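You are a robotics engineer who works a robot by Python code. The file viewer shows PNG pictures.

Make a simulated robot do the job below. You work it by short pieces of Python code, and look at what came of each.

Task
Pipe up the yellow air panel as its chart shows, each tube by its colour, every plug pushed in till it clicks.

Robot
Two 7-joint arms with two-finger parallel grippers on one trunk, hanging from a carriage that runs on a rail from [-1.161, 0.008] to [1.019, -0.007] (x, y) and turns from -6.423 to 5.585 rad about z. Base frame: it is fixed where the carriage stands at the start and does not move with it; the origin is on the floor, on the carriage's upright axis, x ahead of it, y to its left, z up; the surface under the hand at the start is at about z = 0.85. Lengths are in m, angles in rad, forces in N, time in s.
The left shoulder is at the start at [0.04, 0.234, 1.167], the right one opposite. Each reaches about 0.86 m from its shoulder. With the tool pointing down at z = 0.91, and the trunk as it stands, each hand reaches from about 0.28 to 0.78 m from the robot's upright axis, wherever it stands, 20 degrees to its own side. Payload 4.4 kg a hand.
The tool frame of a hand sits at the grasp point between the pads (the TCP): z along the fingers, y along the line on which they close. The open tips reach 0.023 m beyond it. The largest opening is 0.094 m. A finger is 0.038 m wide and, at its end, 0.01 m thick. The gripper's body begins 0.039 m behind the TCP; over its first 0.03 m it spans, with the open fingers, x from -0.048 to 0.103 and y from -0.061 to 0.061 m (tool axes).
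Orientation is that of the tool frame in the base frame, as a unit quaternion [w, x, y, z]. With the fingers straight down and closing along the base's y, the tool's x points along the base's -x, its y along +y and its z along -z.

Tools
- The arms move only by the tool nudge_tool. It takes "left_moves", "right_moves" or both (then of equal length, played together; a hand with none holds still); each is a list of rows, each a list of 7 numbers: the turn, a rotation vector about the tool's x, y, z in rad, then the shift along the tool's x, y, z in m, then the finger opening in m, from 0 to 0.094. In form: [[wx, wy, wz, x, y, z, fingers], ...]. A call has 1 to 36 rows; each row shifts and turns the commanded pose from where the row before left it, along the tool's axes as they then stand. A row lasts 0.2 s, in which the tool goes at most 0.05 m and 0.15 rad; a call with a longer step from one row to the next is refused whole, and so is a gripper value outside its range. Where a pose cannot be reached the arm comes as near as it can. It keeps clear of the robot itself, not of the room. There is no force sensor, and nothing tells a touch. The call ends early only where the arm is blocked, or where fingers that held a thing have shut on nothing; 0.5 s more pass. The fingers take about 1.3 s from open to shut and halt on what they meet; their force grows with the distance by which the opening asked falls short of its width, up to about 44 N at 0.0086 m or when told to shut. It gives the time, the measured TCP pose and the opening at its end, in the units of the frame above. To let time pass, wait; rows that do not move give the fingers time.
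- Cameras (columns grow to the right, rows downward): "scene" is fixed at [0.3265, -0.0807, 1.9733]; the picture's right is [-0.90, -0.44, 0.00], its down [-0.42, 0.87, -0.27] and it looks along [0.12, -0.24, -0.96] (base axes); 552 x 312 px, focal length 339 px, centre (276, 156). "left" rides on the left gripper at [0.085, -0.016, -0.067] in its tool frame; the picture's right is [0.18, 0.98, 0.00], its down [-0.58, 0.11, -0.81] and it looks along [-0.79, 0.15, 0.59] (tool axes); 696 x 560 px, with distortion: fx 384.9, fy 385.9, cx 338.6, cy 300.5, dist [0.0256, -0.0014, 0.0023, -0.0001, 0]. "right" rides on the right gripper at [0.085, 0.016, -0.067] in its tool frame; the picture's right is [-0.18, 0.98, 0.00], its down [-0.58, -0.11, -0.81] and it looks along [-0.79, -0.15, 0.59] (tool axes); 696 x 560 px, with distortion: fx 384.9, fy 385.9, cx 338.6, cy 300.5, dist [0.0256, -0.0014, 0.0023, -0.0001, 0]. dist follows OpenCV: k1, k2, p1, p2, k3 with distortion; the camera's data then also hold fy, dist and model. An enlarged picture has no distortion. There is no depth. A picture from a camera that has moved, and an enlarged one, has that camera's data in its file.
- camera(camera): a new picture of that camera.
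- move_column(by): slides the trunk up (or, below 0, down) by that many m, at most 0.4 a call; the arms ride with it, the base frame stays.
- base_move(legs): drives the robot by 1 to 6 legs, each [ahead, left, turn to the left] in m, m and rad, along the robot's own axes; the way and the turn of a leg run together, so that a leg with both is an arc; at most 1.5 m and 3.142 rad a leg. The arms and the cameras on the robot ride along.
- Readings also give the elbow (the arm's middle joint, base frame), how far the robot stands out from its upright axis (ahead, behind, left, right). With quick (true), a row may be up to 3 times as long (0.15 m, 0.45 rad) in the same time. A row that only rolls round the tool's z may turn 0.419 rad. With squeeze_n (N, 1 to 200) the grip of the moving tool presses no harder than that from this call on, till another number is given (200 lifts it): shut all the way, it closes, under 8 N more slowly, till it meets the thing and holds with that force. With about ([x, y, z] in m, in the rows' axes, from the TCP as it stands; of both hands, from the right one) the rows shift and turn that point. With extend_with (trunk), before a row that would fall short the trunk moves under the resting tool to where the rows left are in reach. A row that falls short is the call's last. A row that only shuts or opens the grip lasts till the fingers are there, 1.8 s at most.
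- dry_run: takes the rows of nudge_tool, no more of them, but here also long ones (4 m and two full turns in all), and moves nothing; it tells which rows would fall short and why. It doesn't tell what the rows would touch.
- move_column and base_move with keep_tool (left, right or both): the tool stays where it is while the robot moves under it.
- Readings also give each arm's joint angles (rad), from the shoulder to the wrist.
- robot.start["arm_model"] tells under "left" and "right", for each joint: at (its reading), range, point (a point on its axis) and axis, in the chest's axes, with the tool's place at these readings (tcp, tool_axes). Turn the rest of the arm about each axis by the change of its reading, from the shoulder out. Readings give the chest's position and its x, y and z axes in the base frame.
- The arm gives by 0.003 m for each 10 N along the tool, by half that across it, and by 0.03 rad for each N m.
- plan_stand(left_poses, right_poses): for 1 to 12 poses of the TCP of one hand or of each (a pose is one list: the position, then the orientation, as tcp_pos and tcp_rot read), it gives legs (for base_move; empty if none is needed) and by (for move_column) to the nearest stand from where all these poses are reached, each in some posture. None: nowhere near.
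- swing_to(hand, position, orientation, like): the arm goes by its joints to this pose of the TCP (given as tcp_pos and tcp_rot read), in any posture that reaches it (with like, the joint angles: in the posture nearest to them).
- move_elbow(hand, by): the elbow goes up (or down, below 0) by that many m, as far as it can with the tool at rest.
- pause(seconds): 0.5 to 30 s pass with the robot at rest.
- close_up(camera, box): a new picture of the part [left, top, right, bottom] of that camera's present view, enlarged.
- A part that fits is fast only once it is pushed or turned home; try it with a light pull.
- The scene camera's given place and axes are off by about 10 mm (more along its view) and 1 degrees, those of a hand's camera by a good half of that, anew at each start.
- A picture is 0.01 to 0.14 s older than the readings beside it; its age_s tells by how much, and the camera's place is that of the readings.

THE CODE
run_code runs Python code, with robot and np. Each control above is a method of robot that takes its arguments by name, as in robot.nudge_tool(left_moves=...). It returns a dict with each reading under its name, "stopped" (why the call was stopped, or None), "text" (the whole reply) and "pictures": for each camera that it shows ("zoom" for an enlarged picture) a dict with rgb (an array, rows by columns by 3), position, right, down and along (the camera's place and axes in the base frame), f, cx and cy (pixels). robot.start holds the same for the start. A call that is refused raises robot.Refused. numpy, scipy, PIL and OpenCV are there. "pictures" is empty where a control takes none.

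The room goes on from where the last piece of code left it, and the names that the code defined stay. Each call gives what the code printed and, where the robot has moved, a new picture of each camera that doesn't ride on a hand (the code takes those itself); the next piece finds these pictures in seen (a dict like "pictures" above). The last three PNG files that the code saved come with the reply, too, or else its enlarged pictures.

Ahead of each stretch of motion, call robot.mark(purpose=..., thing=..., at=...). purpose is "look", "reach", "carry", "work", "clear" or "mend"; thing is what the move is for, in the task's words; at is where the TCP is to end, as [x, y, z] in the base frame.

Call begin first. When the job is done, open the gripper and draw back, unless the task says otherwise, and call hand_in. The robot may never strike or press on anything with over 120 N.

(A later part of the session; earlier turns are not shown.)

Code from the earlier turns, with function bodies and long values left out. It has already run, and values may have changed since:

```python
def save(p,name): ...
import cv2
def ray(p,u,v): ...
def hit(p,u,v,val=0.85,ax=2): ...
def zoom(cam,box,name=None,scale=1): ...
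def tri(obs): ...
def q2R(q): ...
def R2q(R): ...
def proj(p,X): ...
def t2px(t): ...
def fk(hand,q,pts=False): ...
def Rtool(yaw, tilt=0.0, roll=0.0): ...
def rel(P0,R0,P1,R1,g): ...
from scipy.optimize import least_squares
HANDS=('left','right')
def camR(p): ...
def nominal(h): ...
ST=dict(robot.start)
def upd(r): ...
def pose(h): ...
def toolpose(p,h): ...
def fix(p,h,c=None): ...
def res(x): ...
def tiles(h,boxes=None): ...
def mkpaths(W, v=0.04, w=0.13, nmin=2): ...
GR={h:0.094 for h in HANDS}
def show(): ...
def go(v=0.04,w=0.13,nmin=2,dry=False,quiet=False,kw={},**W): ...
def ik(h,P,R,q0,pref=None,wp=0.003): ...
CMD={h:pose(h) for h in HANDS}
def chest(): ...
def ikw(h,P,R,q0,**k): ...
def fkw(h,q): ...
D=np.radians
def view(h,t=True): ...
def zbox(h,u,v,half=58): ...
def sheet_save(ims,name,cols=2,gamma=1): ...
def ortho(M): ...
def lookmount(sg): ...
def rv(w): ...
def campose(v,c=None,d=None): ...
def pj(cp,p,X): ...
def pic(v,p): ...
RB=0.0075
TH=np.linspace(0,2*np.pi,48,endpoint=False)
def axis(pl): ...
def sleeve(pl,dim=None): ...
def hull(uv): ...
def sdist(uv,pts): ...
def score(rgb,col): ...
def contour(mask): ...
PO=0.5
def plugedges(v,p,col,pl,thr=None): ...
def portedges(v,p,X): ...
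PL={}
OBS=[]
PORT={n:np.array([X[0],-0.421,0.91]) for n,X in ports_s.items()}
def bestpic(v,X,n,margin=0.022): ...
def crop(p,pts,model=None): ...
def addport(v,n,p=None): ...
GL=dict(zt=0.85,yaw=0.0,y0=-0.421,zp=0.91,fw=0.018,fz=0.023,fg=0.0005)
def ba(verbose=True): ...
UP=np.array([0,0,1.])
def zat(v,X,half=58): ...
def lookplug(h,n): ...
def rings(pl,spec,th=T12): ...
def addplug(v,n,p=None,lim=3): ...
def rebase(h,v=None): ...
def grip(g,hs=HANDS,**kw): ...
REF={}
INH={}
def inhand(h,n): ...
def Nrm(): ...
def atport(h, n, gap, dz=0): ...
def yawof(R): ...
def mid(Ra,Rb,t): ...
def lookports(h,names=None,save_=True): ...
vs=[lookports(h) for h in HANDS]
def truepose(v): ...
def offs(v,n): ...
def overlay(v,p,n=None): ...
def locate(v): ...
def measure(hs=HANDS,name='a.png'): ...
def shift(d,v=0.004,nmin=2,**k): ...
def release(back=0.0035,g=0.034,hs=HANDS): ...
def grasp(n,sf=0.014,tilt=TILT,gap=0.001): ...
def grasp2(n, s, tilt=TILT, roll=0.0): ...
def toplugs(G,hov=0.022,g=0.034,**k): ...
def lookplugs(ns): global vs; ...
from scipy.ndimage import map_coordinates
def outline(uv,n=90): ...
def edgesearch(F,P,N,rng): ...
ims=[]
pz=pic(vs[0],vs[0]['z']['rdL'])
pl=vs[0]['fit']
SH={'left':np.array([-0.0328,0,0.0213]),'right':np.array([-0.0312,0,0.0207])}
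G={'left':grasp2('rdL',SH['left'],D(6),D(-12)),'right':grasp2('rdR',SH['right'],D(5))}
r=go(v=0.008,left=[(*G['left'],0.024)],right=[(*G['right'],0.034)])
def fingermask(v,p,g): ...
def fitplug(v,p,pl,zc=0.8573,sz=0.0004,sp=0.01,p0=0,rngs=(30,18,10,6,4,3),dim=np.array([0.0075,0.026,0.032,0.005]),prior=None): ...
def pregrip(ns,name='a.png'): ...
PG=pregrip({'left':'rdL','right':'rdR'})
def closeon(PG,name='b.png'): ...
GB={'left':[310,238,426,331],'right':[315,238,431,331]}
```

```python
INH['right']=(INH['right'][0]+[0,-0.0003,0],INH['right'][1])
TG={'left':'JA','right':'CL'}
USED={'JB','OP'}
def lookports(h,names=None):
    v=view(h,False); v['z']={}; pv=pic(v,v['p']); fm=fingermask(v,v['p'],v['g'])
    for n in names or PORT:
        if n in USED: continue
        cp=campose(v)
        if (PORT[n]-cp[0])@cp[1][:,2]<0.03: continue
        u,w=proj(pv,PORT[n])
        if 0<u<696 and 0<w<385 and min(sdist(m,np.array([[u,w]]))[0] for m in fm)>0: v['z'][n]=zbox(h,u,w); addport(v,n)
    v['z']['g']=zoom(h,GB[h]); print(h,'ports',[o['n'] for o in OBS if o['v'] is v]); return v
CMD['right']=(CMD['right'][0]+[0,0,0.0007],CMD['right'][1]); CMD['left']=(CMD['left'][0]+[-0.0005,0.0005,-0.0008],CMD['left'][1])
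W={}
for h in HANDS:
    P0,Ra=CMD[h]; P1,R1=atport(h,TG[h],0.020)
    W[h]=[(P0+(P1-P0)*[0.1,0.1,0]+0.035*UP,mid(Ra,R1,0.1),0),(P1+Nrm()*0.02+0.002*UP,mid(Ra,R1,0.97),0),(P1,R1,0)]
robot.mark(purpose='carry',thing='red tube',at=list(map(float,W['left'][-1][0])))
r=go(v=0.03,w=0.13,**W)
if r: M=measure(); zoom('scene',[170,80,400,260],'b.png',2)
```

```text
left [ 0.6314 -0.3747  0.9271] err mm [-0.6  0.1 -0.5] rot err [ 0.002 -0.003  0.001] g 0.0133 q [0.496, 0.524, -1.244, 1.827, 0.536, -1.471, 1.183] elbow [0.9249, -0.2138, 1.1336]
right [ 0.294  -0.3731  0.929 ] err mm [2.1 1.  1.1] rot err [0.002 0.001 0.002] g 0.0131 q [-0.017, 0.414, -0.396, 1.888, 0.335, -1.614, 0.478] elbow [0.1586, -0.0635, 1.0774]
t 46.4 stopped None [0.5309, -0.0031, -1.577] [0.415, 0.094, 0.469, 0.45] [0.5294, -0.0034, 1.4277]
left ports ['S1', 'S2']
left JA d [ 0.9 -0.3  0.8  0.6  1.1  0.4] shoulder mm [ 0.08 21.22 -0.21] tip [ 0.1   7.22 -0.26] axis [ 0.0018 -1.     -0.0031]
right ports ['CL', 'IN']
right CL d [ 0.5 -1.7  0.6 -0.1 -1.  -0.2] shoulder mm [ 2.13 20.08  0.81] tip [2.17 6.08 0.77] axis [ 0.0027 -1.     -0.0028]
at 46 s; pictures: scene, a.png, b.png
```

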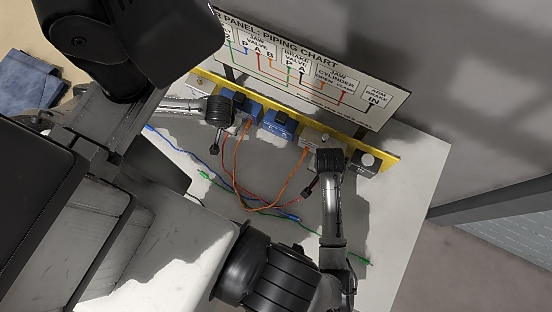

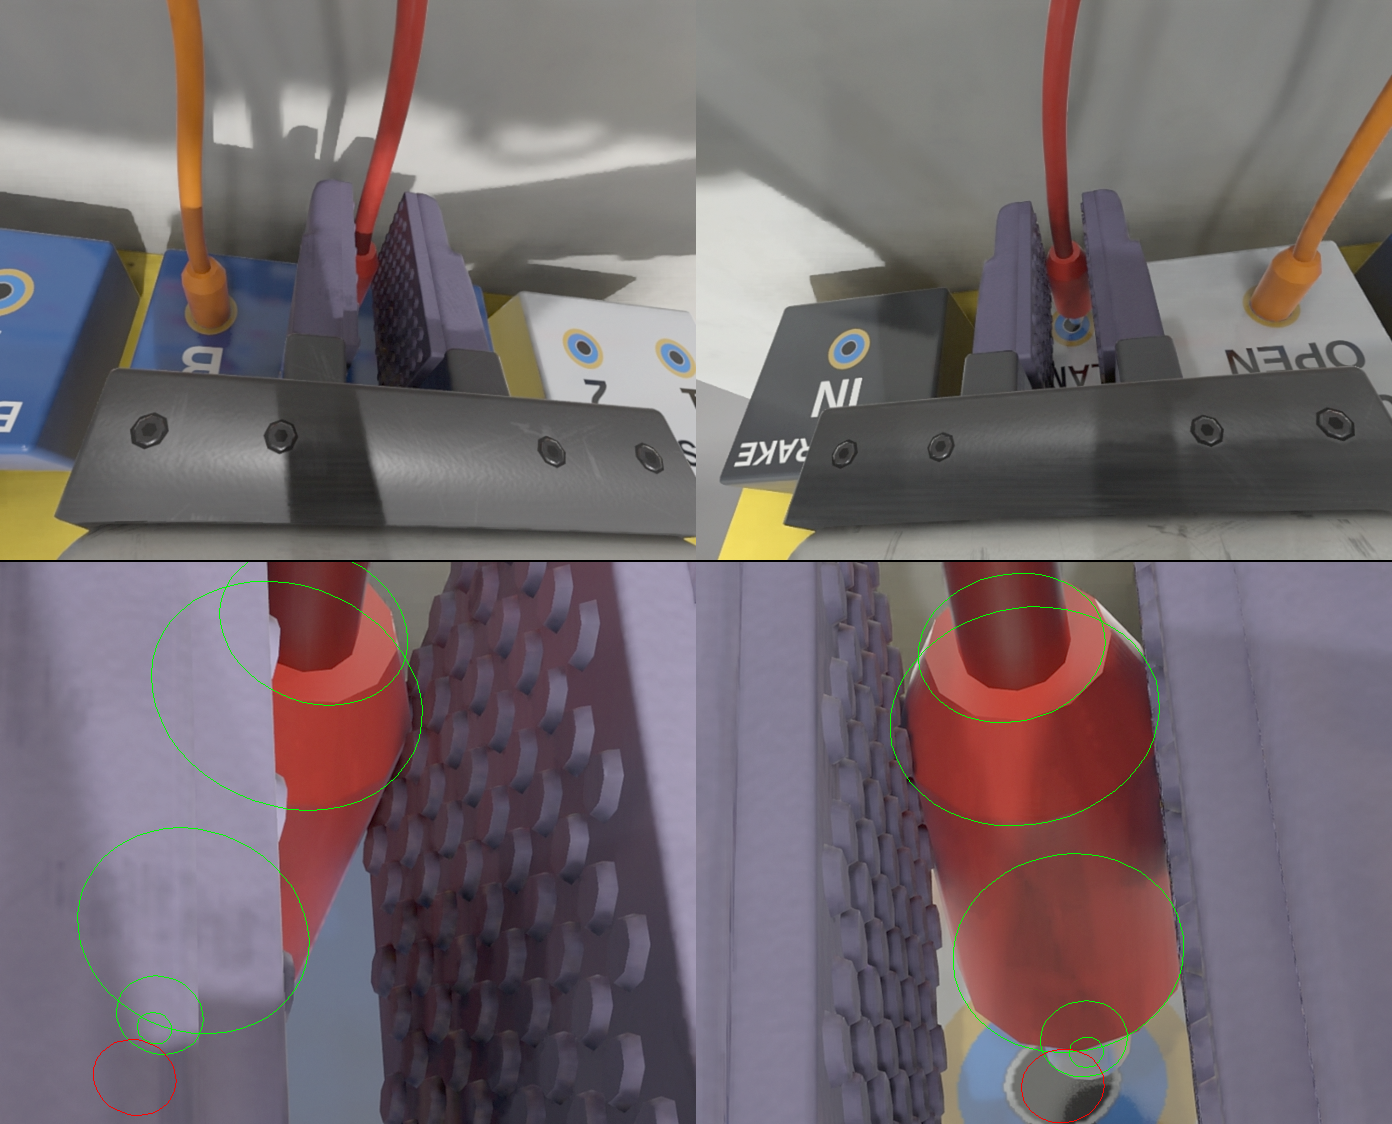

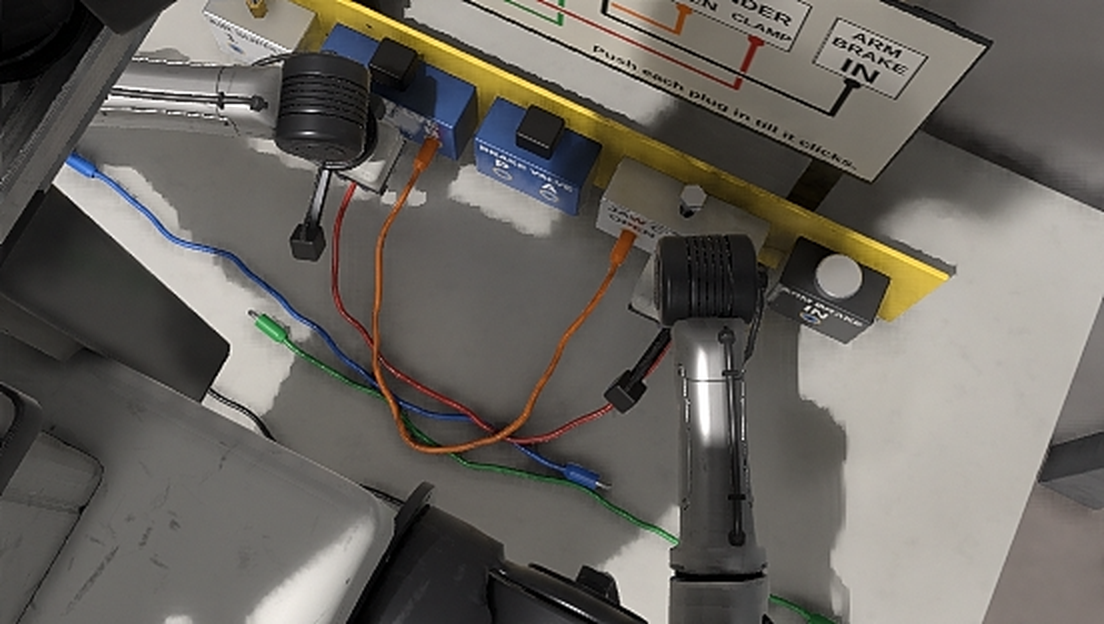

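```python
def lookports(h,names=None):
    v=view(h,False); v['z']={}; pv=pic(v,v['p']); fm=fingermask(v,v['p'],v['g'])
    for n in names or PORT:
        if n in USED: continue
        cp=campose(v)
        if (PORT[n]-cp[0])@cp[1][:,2]<0.03: continue
        u,w=proj(pv,PORT[n])
        if -8<u<704 and 0<w<385 and min(sdist(m,np.array([[u,w]]))[0] for m in fm)>0: v['z'][n]=zbox(h,u,w); addport(v,n,v['z'][n])
    v['z']['g']=zoom(h,GB[h]); print(h,'ports',[o['n'] for o in OBS if o['v'] is v]); return v
M=measure()
def feed(M,to=0.008):
    d={}
    for h,(v,sh,tip) in M.items():
        d[h]=[[-tip[0],-max(tip[1]-0.003,0.0005),-tip[2]],[-tip[0],to-sh[1],-tip[2]]]
    shift(d,v=0.003); return measure(list(M))
robot.mark(purpose='work',thing='red tube plugs',at=list(map(float,atport('left','JA',0)[0])))
M=feed(M)
```

```text
left ports ['S1', 'S2', 'BP']
left JA d [1.7 0.8 0.5 0.5 1.2 0.7] shoulder mm [ 0.   21.33  0.  ] tip [ 0.03  7.33 -0.05] axis [ 0.0015 -1.     -0.0039]
right ports ['CL', 'IN']
right CL d [ 0.5 -1.7  0.6 -0.1 -1.  -0.2] shoulder mm [ 2.13 20.08  0.81] tip [2.17 6.08 0.77] axis [ 0.0027 -1.     -0.0028]
left [ 0.6328 -0.3855  0.928 ] err mm [0.9 2.6 0.3] rot err [-0.001  0.002 -0.002] g 0.0133 q [0.513, 0.513, -1.234, 1.798, 0.552, -1.459, 1.159] elbow [0.9201, -0.2238, 1.1378]
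right [ 0.2903 -0.3833  0.9277] err mm [0.7 2.9 0.6] rot err [ 0.002 -0.001  0.005] g 0.0131 q [0.009, 0.412, -0.393, 1.857, 0.346, -1.609, 0.463] elbow [0.1546, -0.0728, 1.0795]
t 47.9 stopped None [0.5309, -0.0031, -1.577] [0.425, 0.094, 0.466, 0.45] [0.5291, -0.0026, 1.4276]
left ports ['S1', 'S2']
left JA d [ 1.6 -1.4  1.  -0.9  0.6 -0.2] shoulder mm [-0.11  9.92  0.12] tip [-0.13 -4.08  0.11] axis [-0.0012 -1.     -0.0009]
right ports ['CL', 'IN']
right CL d [ 0.1 -0.7  0.8  0.8 -0.2  0.4] shoulder mm [-0.47 10.63  0.06] tip [-0.38 -3.37  0.03] axis [ 0.0059 -1.     -0.0024]
at 48 s; pictures: scene, a.png
```

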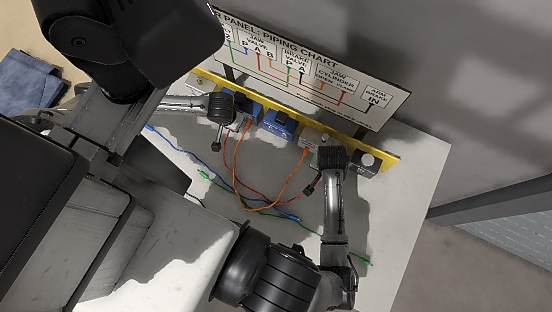

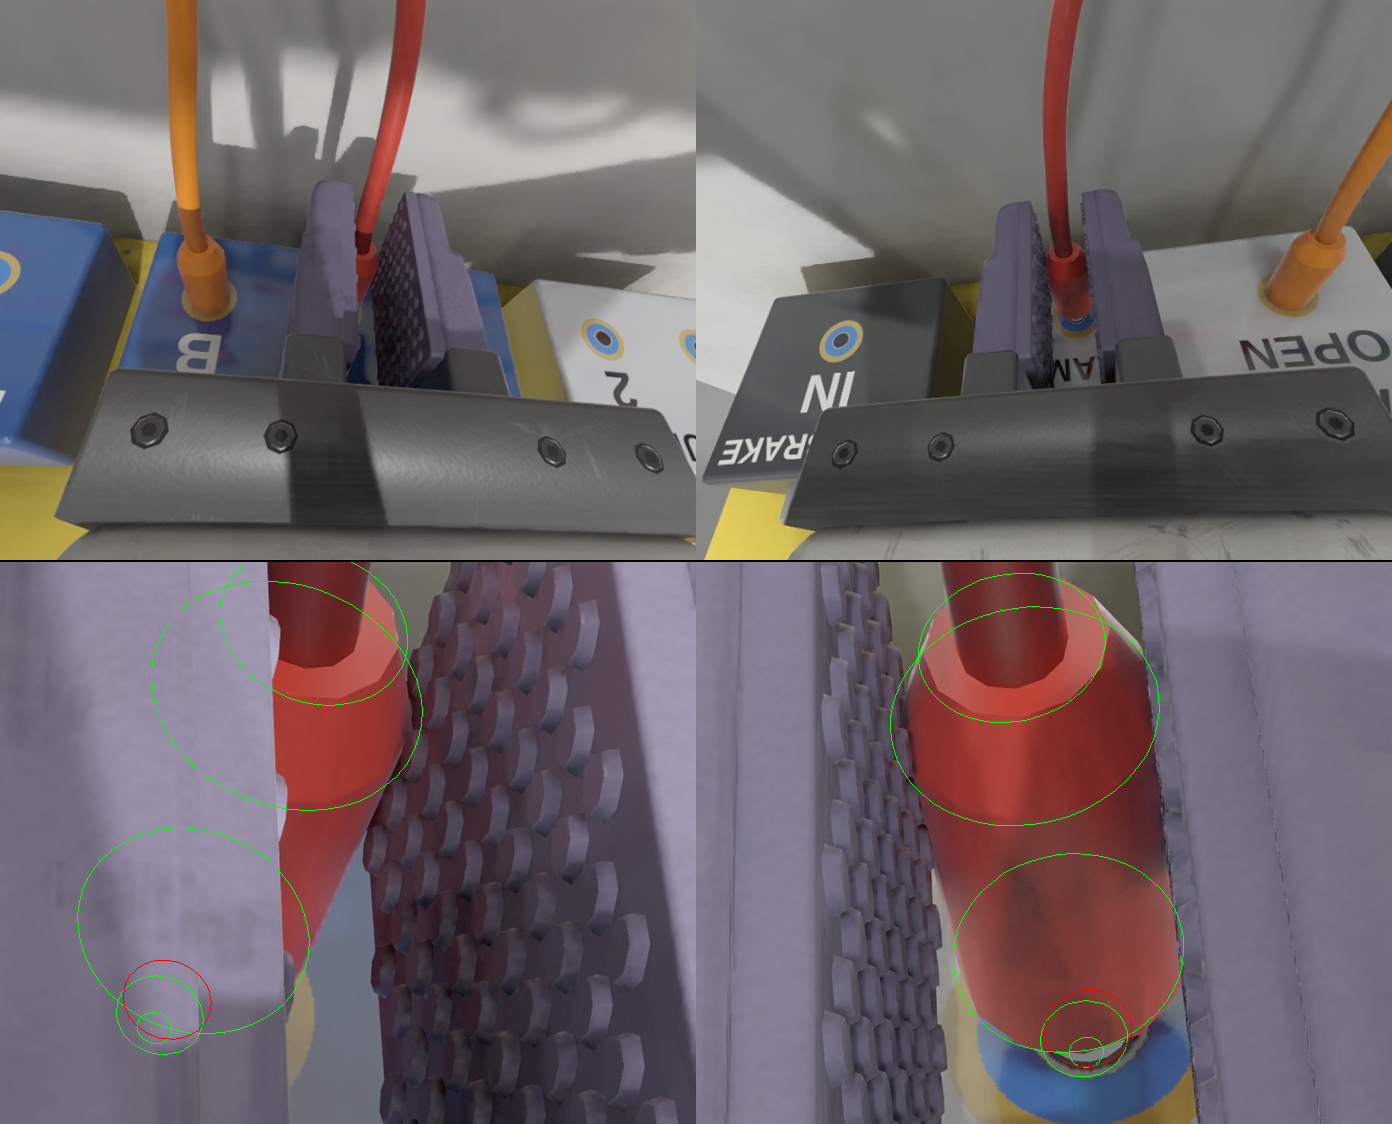

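```python
shift({'left':[0,-0.018,0],'right':[0,-0.018,0]},v=0.004)
M=measure(); print(ST['chest axes'])
```

```text
left [ 0.6316 -0.3917  0.9262] err mm [-0.2 14.4 -1.5] rot err [ 0.028 -0.    -0.001] g 0.0133 q [0.543, 0.501, -1.239, 1.758, 0.592, -1.456, 1.141] elbow [0.9169, -0.2316, 1.1398]
right [ 0.2913 -0.3914  0.9265] err mm [ 1.8 12.8 -0.6] rot err [0.011 0.001 0.008] g 0.0131 q [0.047, 0.401, -0.398, 1.819, 0.351, -1.616, 0.452] elbow [0.1611, -0.0851, 1.0793]
t 49.5 stopped None [0.5309, -0.0031, -1.577] [0.435, 0.094, 0.463, 0.446] [0.5298, 0.0008, 1.4279]
left ports ['S2']
left JA d [ 0.1 -0.4 -0.5  0.2  0.2  0.2] shoulder mm [-0.07  3.72 -2.16] tip [ -0.09 -10.28  -2.55] axis [-0.001  -0.9996 -0.0277]
fail 41 S1
right ports ['CL', 'IN']
high cost 154.90678132297458 ['CL', 'IN']
right CL d [ 1.2  3.  -1.4  0.3 -0.9  0.4] shoulder mm [-0.03  2.01 -1.43] tip [  0.06 -11.99  -1.6 ] axis [ 0.0064 -0.9999 -0.012 ]
[[-0.0063, -1.0, -0.0047], [1.0, -0.0063, 0.0001], [-0.0002, -0.0047, 1.0]]
at 49 s; pictures: scene, a.png
```

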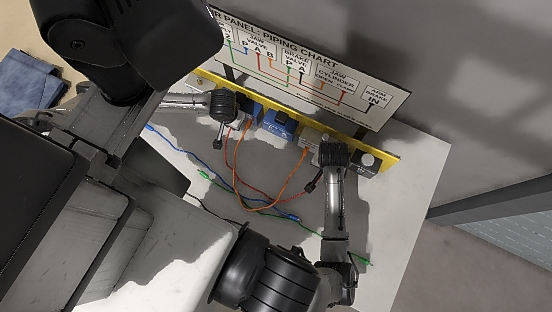

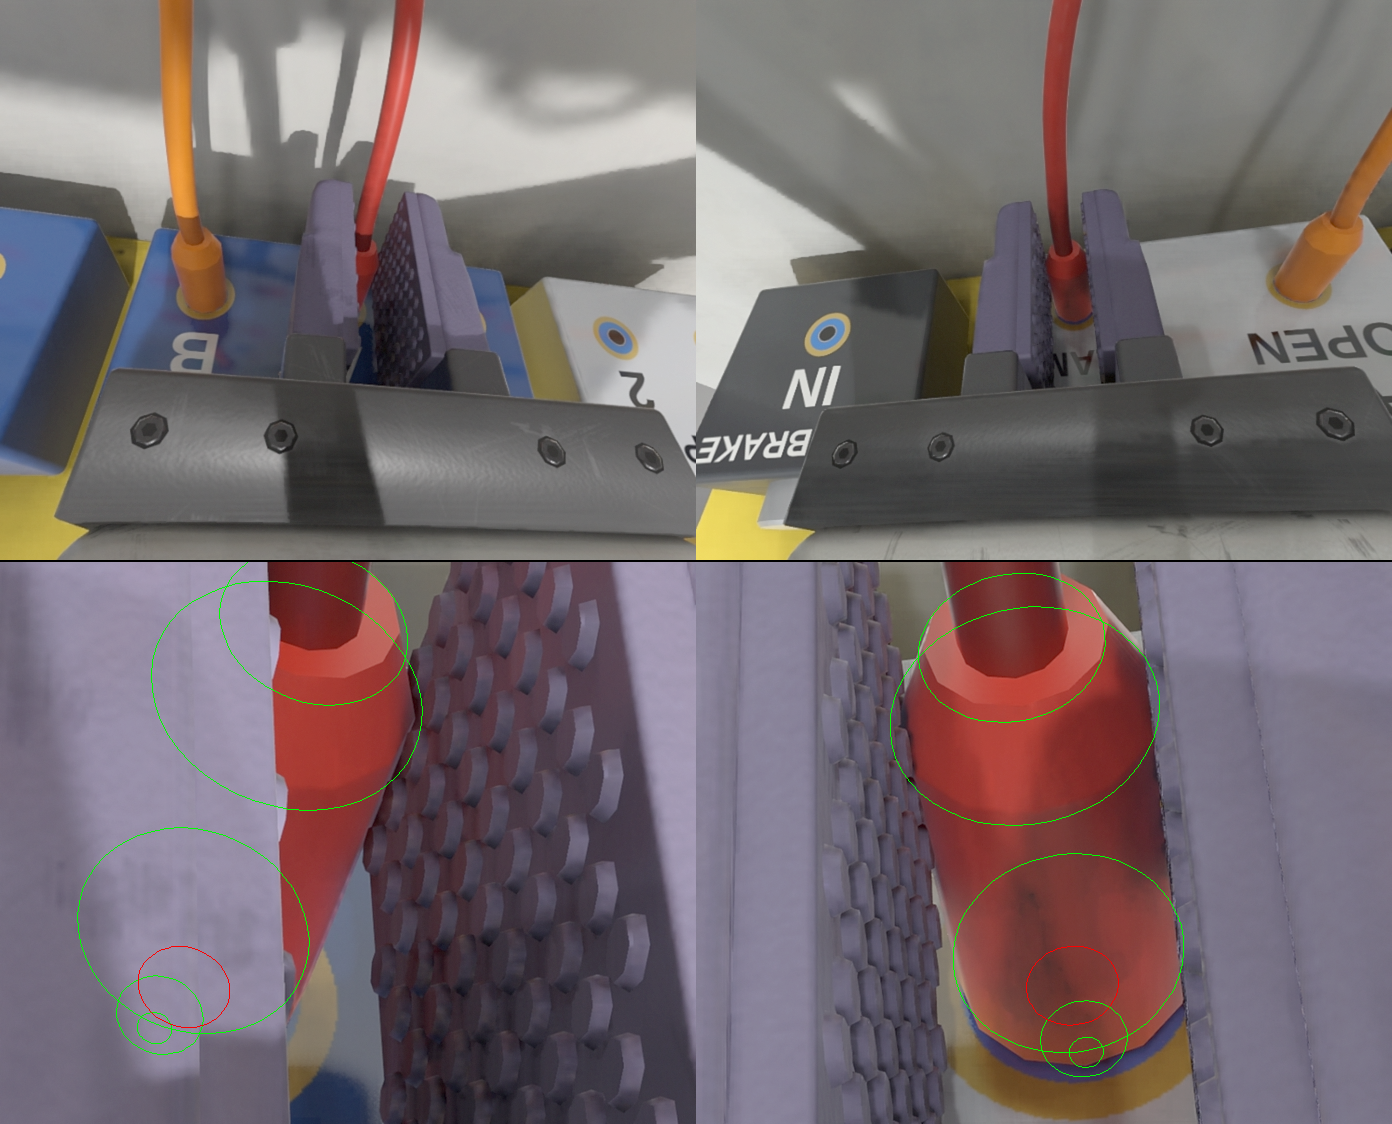

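```python
RG=0.010
def circ(r): return r*np.c_[np.cos(TH),GL['yaw']*np.cos(TH),np.sin(TH)]
def goldedges(v,p,n,rng=22):
    f=cv2.GaussianBlur(p['rgb'].astype(np.float32),(0,0),1.0); sc=(f[...,0]+f[...,1]-2*f[...,2])/(f.sum(2)+15)
    cp=campose(v); c0=pj(cp,p,PORT[n])[0]; ring=pj(cp,p,PORT[n]+circ(RG)); T=np.roll(ring,-1,0)-np.roll(ring,1,0); N=np.c_[T[:,1],-T[:,0]]; N/=np.linalg.norm(N,axis=1)[:,None]
    if N[0]@(ring[0]-c0)<0: N=-N
    k=(ring[:,0]>8)&(ring[:,1]>8)&(ring[:,0]<sc.shape[1]-8)&(ring[:,1]<sc.shape[0]-8)
    for m in fingermask(v,p,v['g']): k&=sdist(m,ring)>10
    if n in USED or n==TG[v['h']]:
        pl=np.r_[PORT[n],-np.pi/2+GL['yaw'],0]; k&=sdist(pj(cp,p,rings(pl,[(0,0.008),(-0.05,0.008)])),ring)>8
    pts=[];t=np.arange(-rng-3,rng+3.1,0.5)
    for q,e in zip(ring[k],N[k]):
        xy=q+np.outer(t,e)-PO; val=map_coordinates(sc,[xy[:,1],xy[:,0]],order=1,mode='nearest'); dd=val[:-8]-val[8:]; j=dd.argmax()
        if dd[j]>0.1 and 0<j<len(dd)-1: pts.append(q+e*t[j+4])
    if len(pts)<5: return None
    pts=np.array(pts); s=least_squares(lambda x:np.r_[sdist((ring-c0)*x[2]+c0+x[:2],pts),(x[2]-1)*60,x[:2]*0.02],[0,0,1],loss='soft_l1'); pts=pts[np.abs(s.fun[:-3])<1.5]
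    return (pts,s.x[2]) if len(pts)>=5 else None
def lookports(h,names=None):
    v=view(h,False); v['z']={}; v['gold']=[]; pv=pic(v,v['p']); fm=fingermask(v,v['p'],v['g'])
    for n in names or PORT:
        cp=campose(v)
        if (PORT[n]-cp[0])@cp[1][:,2]<0.03: continue
        u,w=proj(pv,PORT[n]); free=min(sdist(m,np.array([[u,w]]))[0] for m in fm)
        if -8<u<704 and 0<w<385 and (free>0 or n==TG[h]):
            p=v['z'][n]=zbox(h,u,w)
            if n not in USED and n!=TG[h]: addport(v,n,p)
            r=goldedges(v,p,n)
            if r: v['gold'].append((n,p,r[0],r[1]))
    v['z']['g']=zoom(h,GB[h]); print(h,'ports',[o['n'] for o in OBS if o['v'] is v],'gold',[(g[0],len(g[2]),round(g[3],3)) for g in v['gold']]); return v
def locate(v):
    ob=[(o['n'],o['p'],o['pts'],RB) for o in OBS if o['v'] is v and o['k']=='port']+[(n,p,q,RG) for n,p,q,_ in v['gold']]
    def f(d): return np.concatenate([0.8*sdist(pj(campose(v,None,d),p,PORT[n]+circ(r)),q) for n,p,q,r in ob]+[d/np.array([.002]*3+[.0006]*3)])
    s=least_squares(f,np.zeros(6),x_scale=1e-3); v['d']=s.x
    print('  rms',np.sqrt(np.mean(s.fun[:-6]**2))/0.8)
M=measure()
v=M['right'][0]; P,R=truepose(v); s,a=INH['right']; aw=R@a; pl=np.r_[P+R@s+0.001*UP,np.arctan2(aw[1],aw[0]),0.05]
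a=fitplug(v,v['z']['g'],pl,zc=0.9099,sz=0.0003,sp=0.3,rngs=(12,8,5,3)); print(a[0],a[0][:3]-PORT['CL'],a[2]); sheet_save([a[3]],'b.png')
```

```text
left ports ['S2'] gold [('S2', 47, np.float64(1.011)), ('JA', 5, np.float64(1.001)), ('JB', 31, np.float64(1.016))]
  rms 1.3732161980575608
left JA d [-5.5 -4.1  3.2 -0.1 -0.1 -0.4] shoulder mm [-0.2   3.36 -2.6 ] tip [ -0.17 -10.64  -2.91] axis [ 0.0027 -0.9997 -0.0222]
fail 43 S1
right ports ['IN'] gold [('OP', 31, np.float64(1.026)), ('CL', 11, np.float64(1.008)), ('IN', 48, np.float64(1.024))]
  rms 1.836803349241606
right CL d [-5.7  0.6  0.3 -0.3 -1.2  0. ] shoulder mm [-0.53  1.58 -1.56] tip [ -0.42 -12.42  -1.63] axis [ 0.0081 -1.     -0.0051]
[ 0.2906 -0.4268  0.9099 -1.5643  0.1407] [-0.0006  0.0007 -0.0001] 1.0567308048932489
at 49 s; pictures: a.png, b.png
```

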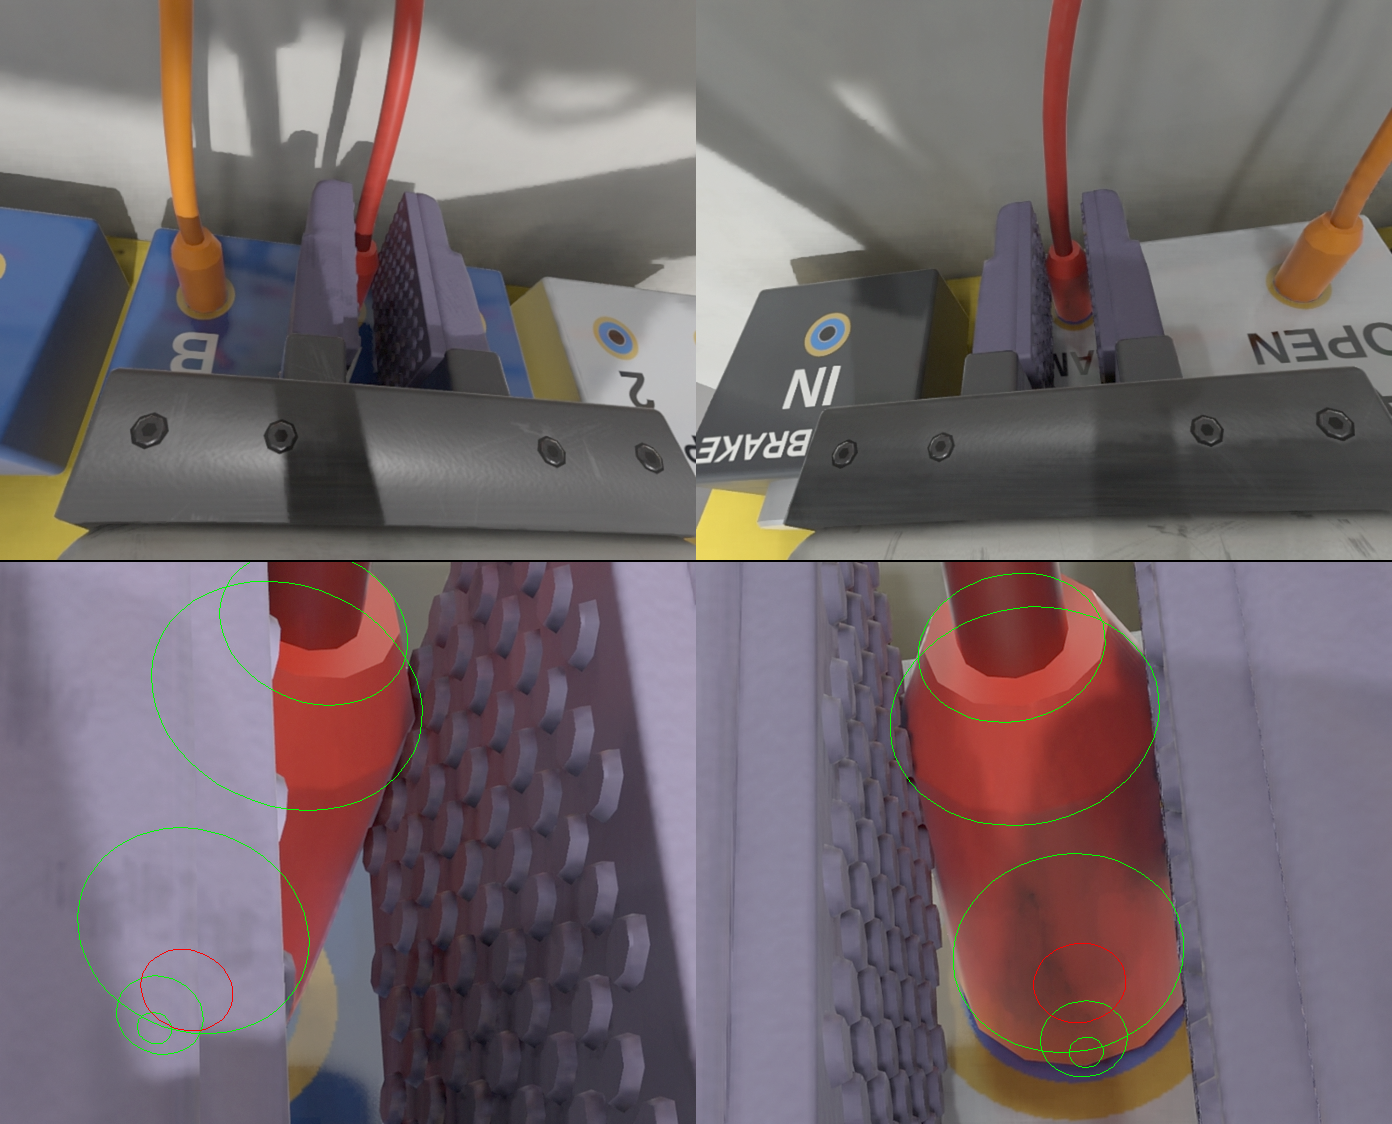

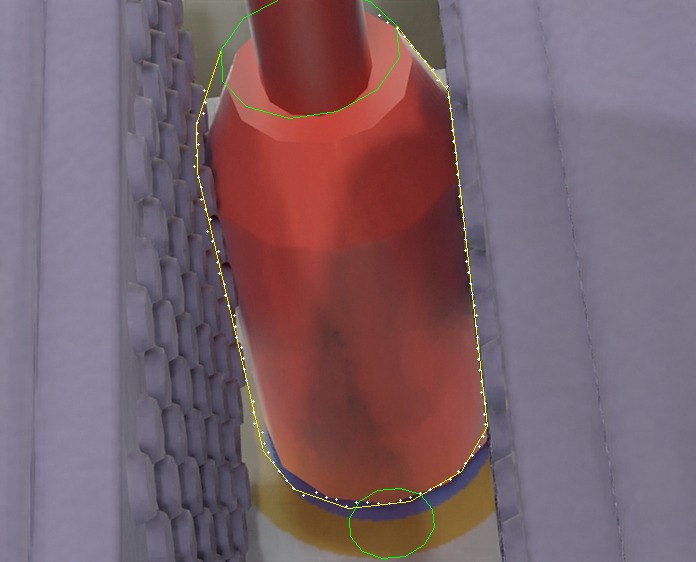

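```python
RG=0.01022
shift({'left':[0,0,0.003],'right':[0,0,0.002]},v=0.002)
M=measure(); print(ST['chest axes'])
```

```text
left [ 0.6318 -0.3922  0.9265] err mm [ 0.  13.9 -4.2] rot err [ 0.03  -0.    -0.001] g 0.0133 q [0.545, 0.503, -1.237, 1.756, 0.6, -1.457, 1.136] elbow [0.9178, -0.2321, 1.1391]
right [ 0.2913 -0.3918  0.9267] err mm [ 1.8 12.4 -2.4] rot err [0.018 0.003 0.006] g 0.0131 q [0.051, 0.401, -0.398, 1.815, 0.356, -1.621, 0.45] elbow [0.1591, -0.09, 1.0782]
t 50.1 stopped None [0.5309, -0.0031, -1.577] [0.436, 0.094, 0.463, 0.446] [0.5296, 0.0008, 1.4277]
left ports ['S2'] gold [('S2', 48, np.float64(0.993)), ('JA', 5, np.float64(1.001)), ('JB', 32, np.float64(0.995))]
  rms 0.9292512309432069
left JA d [ 0.6 -0.5 -1.3  0.1 -0.3  0. ] shoulder mm [-0.07  2.84 -2.2 ] tip [ -0.1  -11.16  -2.63] axis [-0.0019 -0.9995 -0.0311]
right ports ['IN'] gold [('OP', 24, np.float64(1.002)), ('CL', 11, np.float64(1.0)), ('IN', 48, np.float64(1.005))]
  rms 0.6268714886884783
right CL d [-0.7 -1.4  0.3 -0.3 -1.7  0.3] shoulder mm [-0.5   0.89 -1.45] tip [ -0.4  -13.1   -1.69] axis [ 0.0067 -0.9998 -0.0172]
[[-0.0064, -1.0, -0.0048], [1.0, -0.0064, -0.0001], [0.0001, -0.0048, 1.0]]
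at 50 s; pictures: scene, a.png
```

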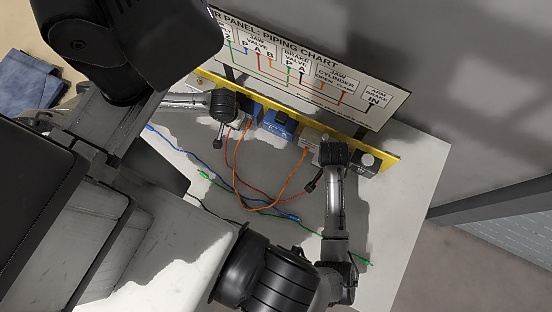

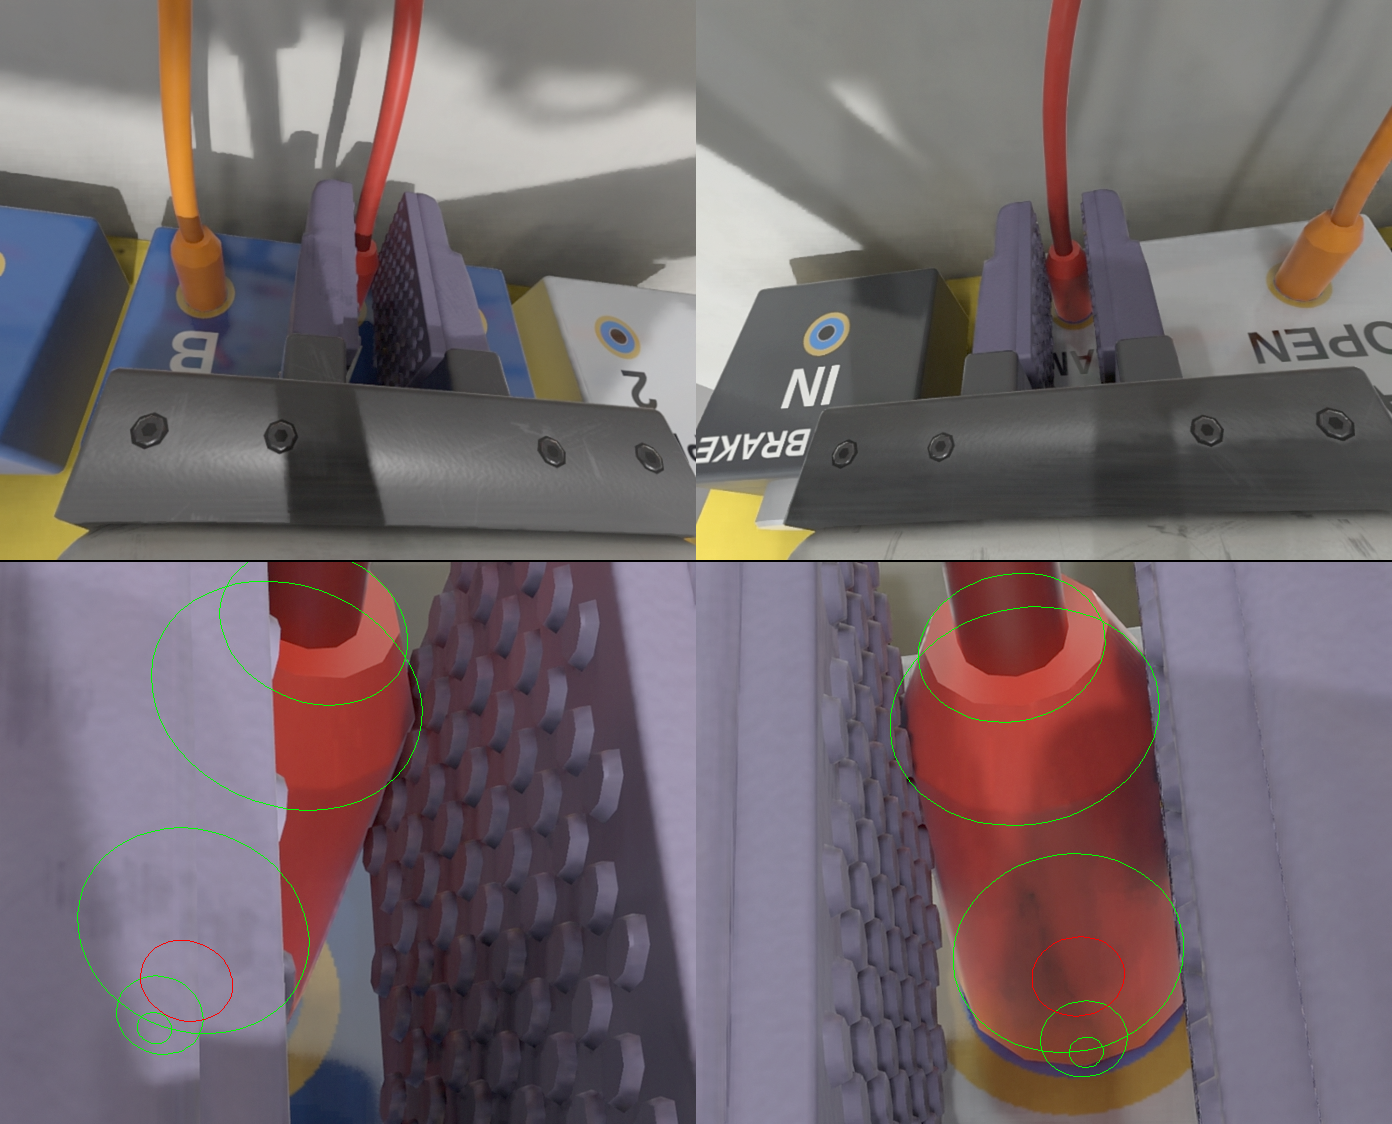

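```python
def press(d,v=0.003,nmin=2):
    # d: hand -> (dx,dy,dz,dtilt); the tilt turns about the gripped point
    N=Nrm(); B=np.array([[N[1],-N[0],0],N,UP]); W={}
    for h,x in d.items():
        P,R=CMD[h]; gp=INH[h][0]-INH[h][1]*0.02; R1=rv(-B[0]*x[3])@R; W[h]=[(P+R@gp-R1@gp+B.T@np.array(x[:3]),R1,GR[h])]
    return go(v=v,w=0.03,nmin=nmin,**W)
press({'left':[0,-0.003,0.002,0.04],'right':[0,-0.003,0.001,0.0]})
M=measure(); print(ST['chest axes'])
```

```text
left [ 0.6309 -0.3933  0.9263] err mm [-0.9 15.1 -5.8] rot err [ 0.035 -0.005 -0.002] g 0.0133 q [0.541, 0.504, -1.241, 1.765, 0.562, -1.45, 1.148] elbow [0.9174, -0.2308, 1.1383]
right [ 0.2911 -0.3938  0.9274] err mm [ 1.6 13.4 -2.7] rot err [0.025 0.001 0.006] g 0.0131 q [0.058, 0.398, -0.398, 1.81, 0.358, -1.632, 0.45] elbow [0.1601, -0.0892, 1.0811]
t 51.1 stopped None [0.5309, -0.0031, -1.577] [0.437, 0.094, 0.464, 0.445] [0.5285, 0.0005, 1.4269]
fail 46 JP
left ports ['S2'] gold [('S2', 48, np.float64(0.992)), ('JP', 14, np.float64(1.035)), ('JB', 32, np.float64(0.991))]
  rms 1.0289463402805903
left JA d [ 4.6  1.3 -5.4  1.3  0.5  0.4] shoulder mm [ 0.12  1.93 -0.97] tip [  0.02 -12.07  -0.97] axis [-0.0071 -1.      0.0003]
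right ports ['IN'] gold [('OP', 32, np.float64(0.996)), ('CL', 11, np.float64(0.994)), ('IN', 48, np.float64(0.997))]
  rms 0.6605760397176798
right CL d [ 1.3  0.8 -0.4 -0.   0.1  0. ] shoulder mm [-0.5   0.82 -1.36] tip [ -0.42 -13.18  -1.73] axis [ 0.006  -0.9996 -0.0263]
[[-0.0064, -1.0, -0.0057], [1.0, -0.0064, -0.0002], [0.0002, -0.0057, 1.0]]
at 51 s; pictures: scene, a.png
```

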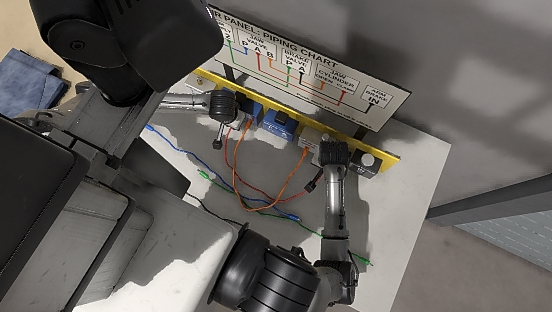

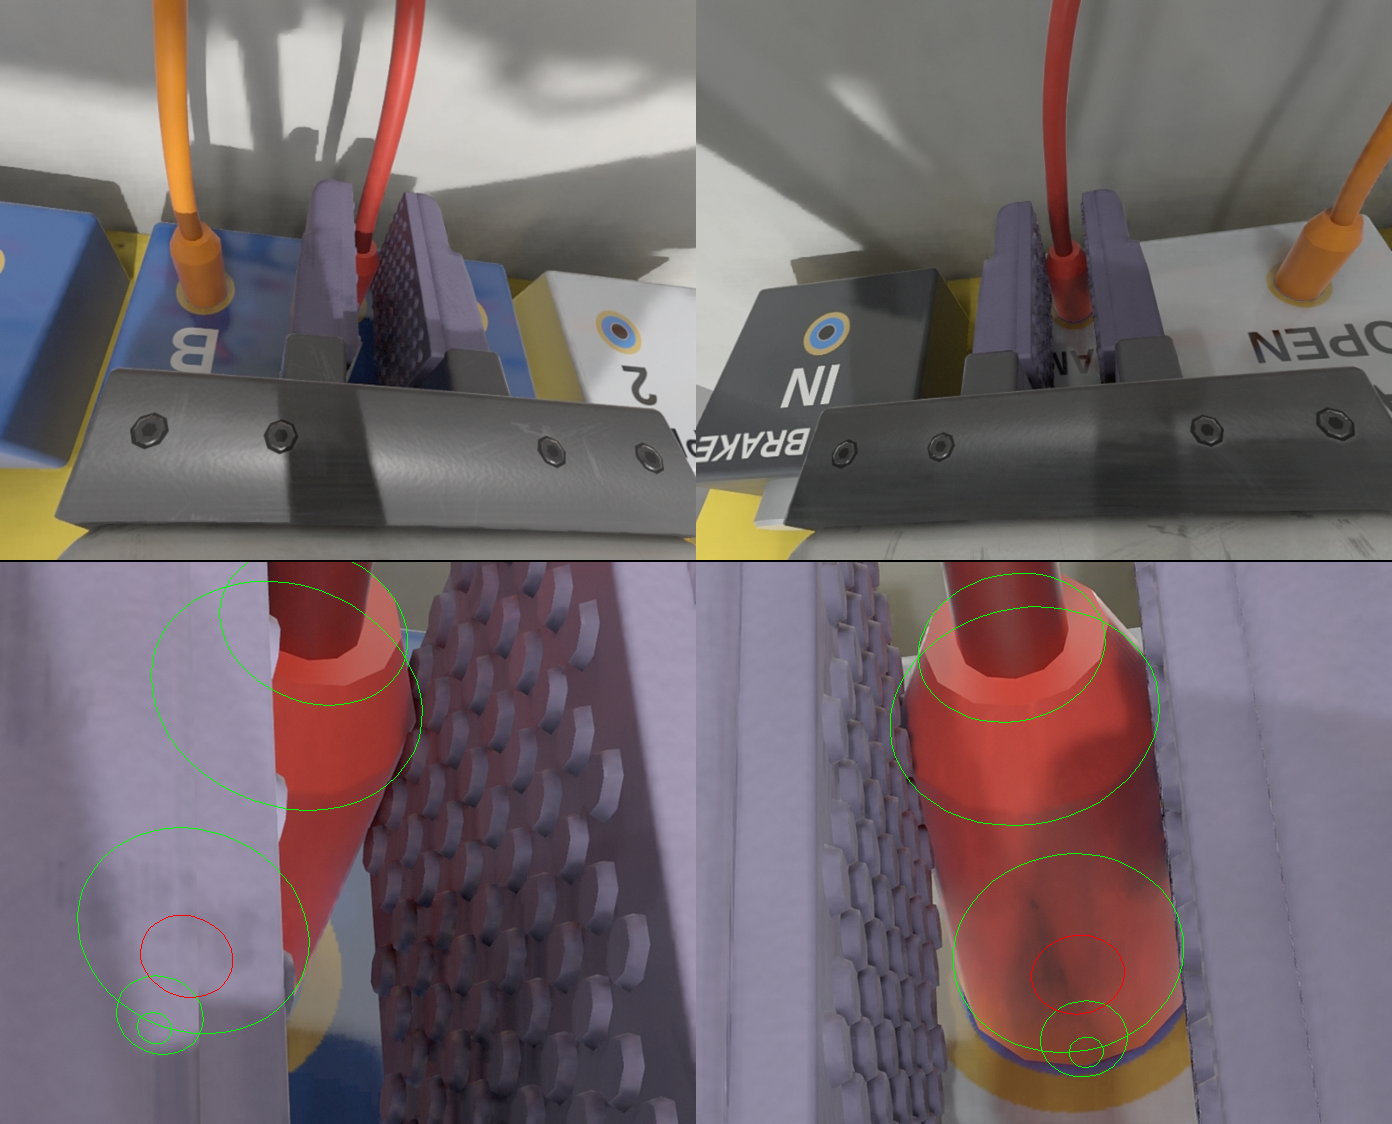

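```python
press({'left':[0,0.018,-0.005,0.0],'right':[0,0.017,-0.0035,0.0]},v=0.006)
M=measure(); print(ST['chest axes'])
```

```text
left [ 0.6309 -0.3928  0.9262] err mm [-1.  -2.4 -0.9] rot err [ 0.01  -0.002 -0.   ] g 0.0133 q [0.518, 0.513, -1.248, 1.791, 0.522, -1.44, 1.169] elbow [0.9188, -0.2223, 1.1375]
right [ 0.2913 -0.3933  0.9263] err mm [ 1.7 -3.1 -0.3] rot err [0.005 0.001 0.005] g 0.0131 q [0.026, 0.407, -0.396, 1.833, 0.346, -1.607, 0.456] elbow [0.1598, -0.0804, 1.079]
t 52.2 stopped None [0.5309, -0.0032, -1.575] [0.435, 0.094, 0.466, 0.448] [0.5282, -0.0044, 1.4269]
fail 48 JP
left ports ['S2'] gold [('S2', 48, np.float64(0.988)), ('JP', 13, np.float64(1.012)), ('JB', 32, np.float64(0.992))]
  rms 1.0230905671720663
left JA d [ 1.9  1.  -1.6  1.2  0.5  0.6] shoulder mm [0.16 1.92 0.11] tip [  0.13 -12.07   0.51] axis [-0.0021 -0.9996  0.0285]
right ports ['IN'] gold [('OP', 32, np.float64(0.993)), ('CL', 11, np.float64(0.996)), ('IN', 48, np.float64(0.998))]
  rms 0.6033441594931029
right CL d [ 0.7  0.1  1.1 -0.3  0.   0.5] shoulder mm [-0.5   0.9  -1.34] tip [ -0.42 -13.1   -1.42] axis [ 0.0061 -1.     -0.0058]
[[-0.006, -1.0, 0.0007], [1.0, -0.006, 0.0], [0.0, 0.0007, 1.0]]
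at 52 s; pictures: scene, a.png
```

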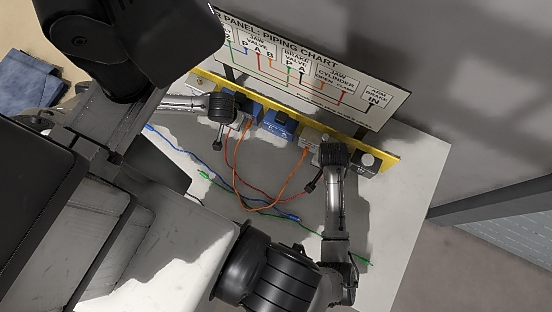

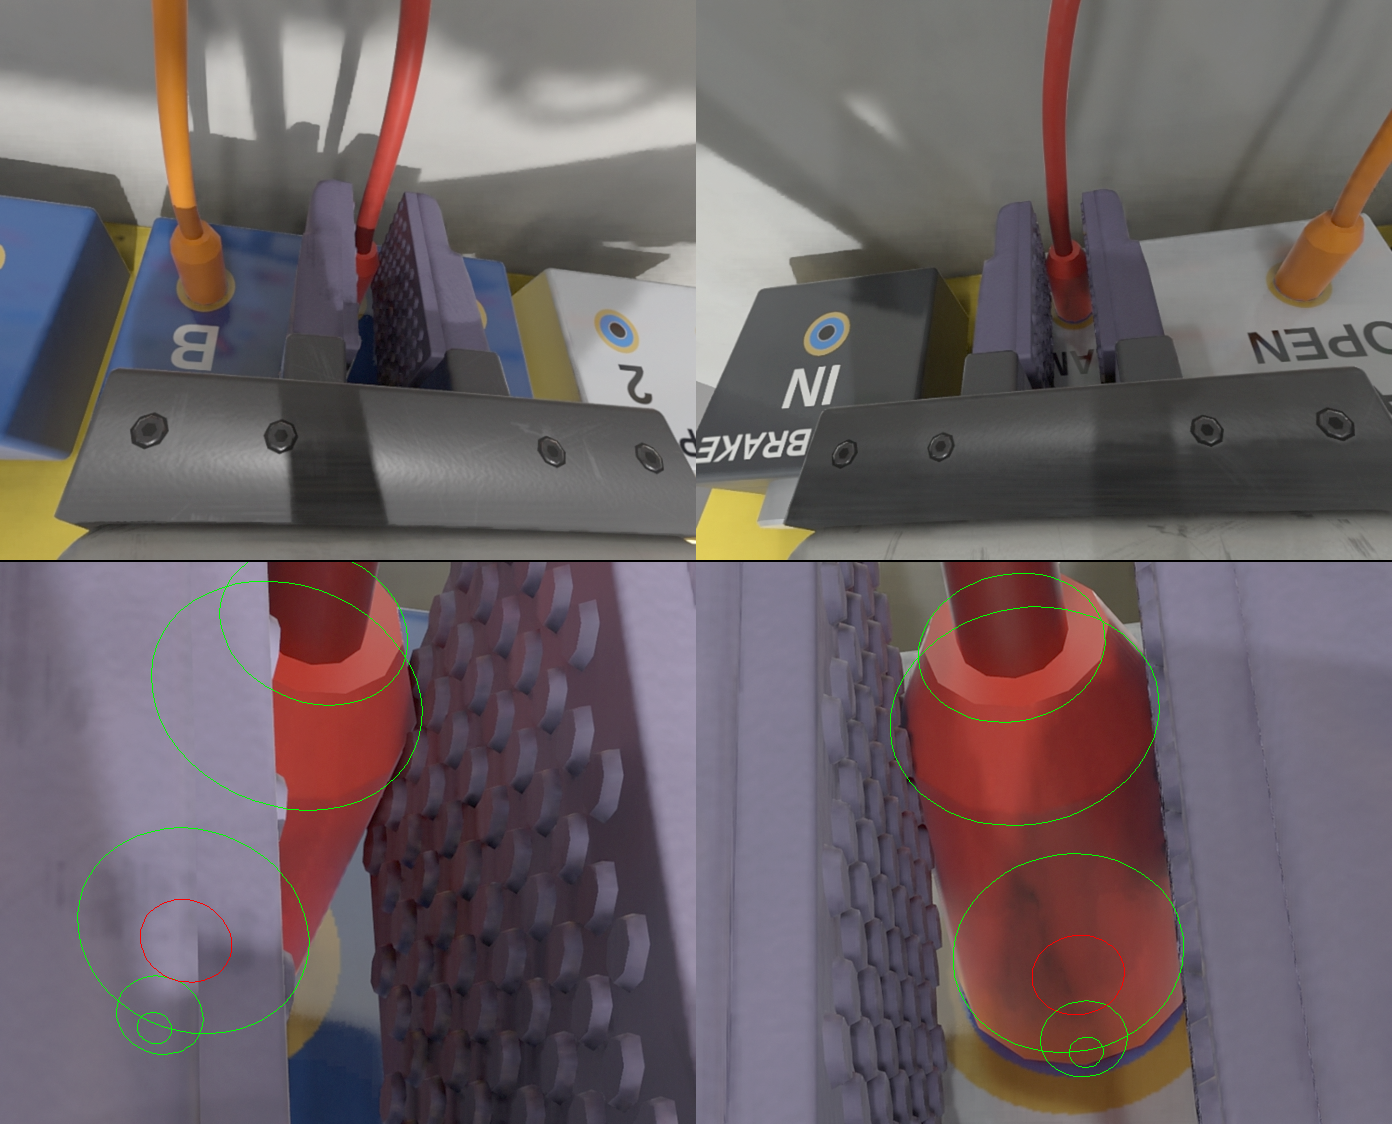

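```python
def seatfit(v,n,gap0=0.001,pitch0=0.0):
    pl=np.r_[PORT[n]+Nrm()*gap0,-np.pi/2+GL['yaw'],pitch0]
    p=zat(v,PORT[n]+Nrm()*0.016,80); a=fitplug(v,p,pl,zc=PORT[n][2],sz=0.0003,sp=0.1,rngs=(14,9,6,4,3,2))
    e=a[0][:3]-PORT[n]; print('  seat',n,'x,gap,z mm',(np.array([e[0],e@Nrm(),e[2]])*1e3).round(2),'yaw',round(a[0][3]+np.pi/2-GL['yaw'],3),'pitch',round(a[0][4],3),'res',round(a[2],2)); return a
ims=[seatfit(M['left'][0],'JB')[3],seatfit(M['right'][0],'OP')[3]]
robot.mark(purpose='clear',thing='red tube plugs',at=list(map(float,CMD['left'][0])))
release(0.003,0.036)
M=measure(name='b.png')
ims+=[seatfit(M['left'][0],'JA',0.002,0.02)[3],seatfit(M['right'][0],'CL',0.001,0.03)[3]]
sheet_save(ims,'a.png')
```

```text
seat JB x,gap,z mm [-0.22 -0.09  0.05] yaw 0.007 pitch 0.012 res 0.47
  seat OP x,gap,z mm [-0.03 -0.58 -0.09] yaw -0.041 pitch 0.05 res 0.51
left [ 0.6307 -0.3928  0.9262] err mm [-1.1  0.6 -0.9] rot err [ 0.001 -0.007  0.001] g 0.0365 q [0.518, 0.511, -1.248, 1.791, 0.511, -1.442, 1.173] elbow [0.9213, -0.2252, 1.139]
right [ 0.2909 -0.3933  0.9263] err mm [ 1.3 -0.1 -0.3] rot err [0.005 0.001 0.005] g 0.0365 q [0.03, 0.405, -0.396, 1.831, 0.346, -1.607, 0.456] elbow [0.1598, -0.0804, 1.079]
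t 53.3 stopped None [0.5309, -0.0031, -1.577] [0.435, 0.094, 0.466, 0.448] [0.5285, -0.0043, 1.426]
left ports ['S2'] gold [('S2', 48, np.float64(0.989)), ('JA', 32, np.float64(0.991)), ('JB', 32, np.float64(0.993))]
  rms 1.0114592028380744
left JA d [1.4 0.5 0.6 1.  0.1 0.6] shoulder mm [-0.03  1.43  0.43] tip [ -0.   -12.56   0.96] axis [ 0.0017 -0.9993  0.0375]
right ports ['IN'] gold [('OP', 32, np.float64(0.992)), ('CL', 32, np.float64(0.987)), ('IN', 48, np.float64(0.998))]
  rms 0.9048150668059118
right CL d [-1.1  1.8 -0.6 -0.1  0.   0.5] shoulder mm [-0.87  0.86 -1.25] tip [ -0.81 -13.14  -1.31] axis [ 0.0044 -1.     -0.004 ]
  seat JA x,gap,z mm [-0.02  0.68 -0.12] yaw 0.0 pitch 0.042 res 0.52
  seat CL x,gap,z mm [ 0.36  0.19 -0.07] yaw 0.013 pitch 0.036 res 0.72
at 53 s; pictures: scene, b.png, a.png
```

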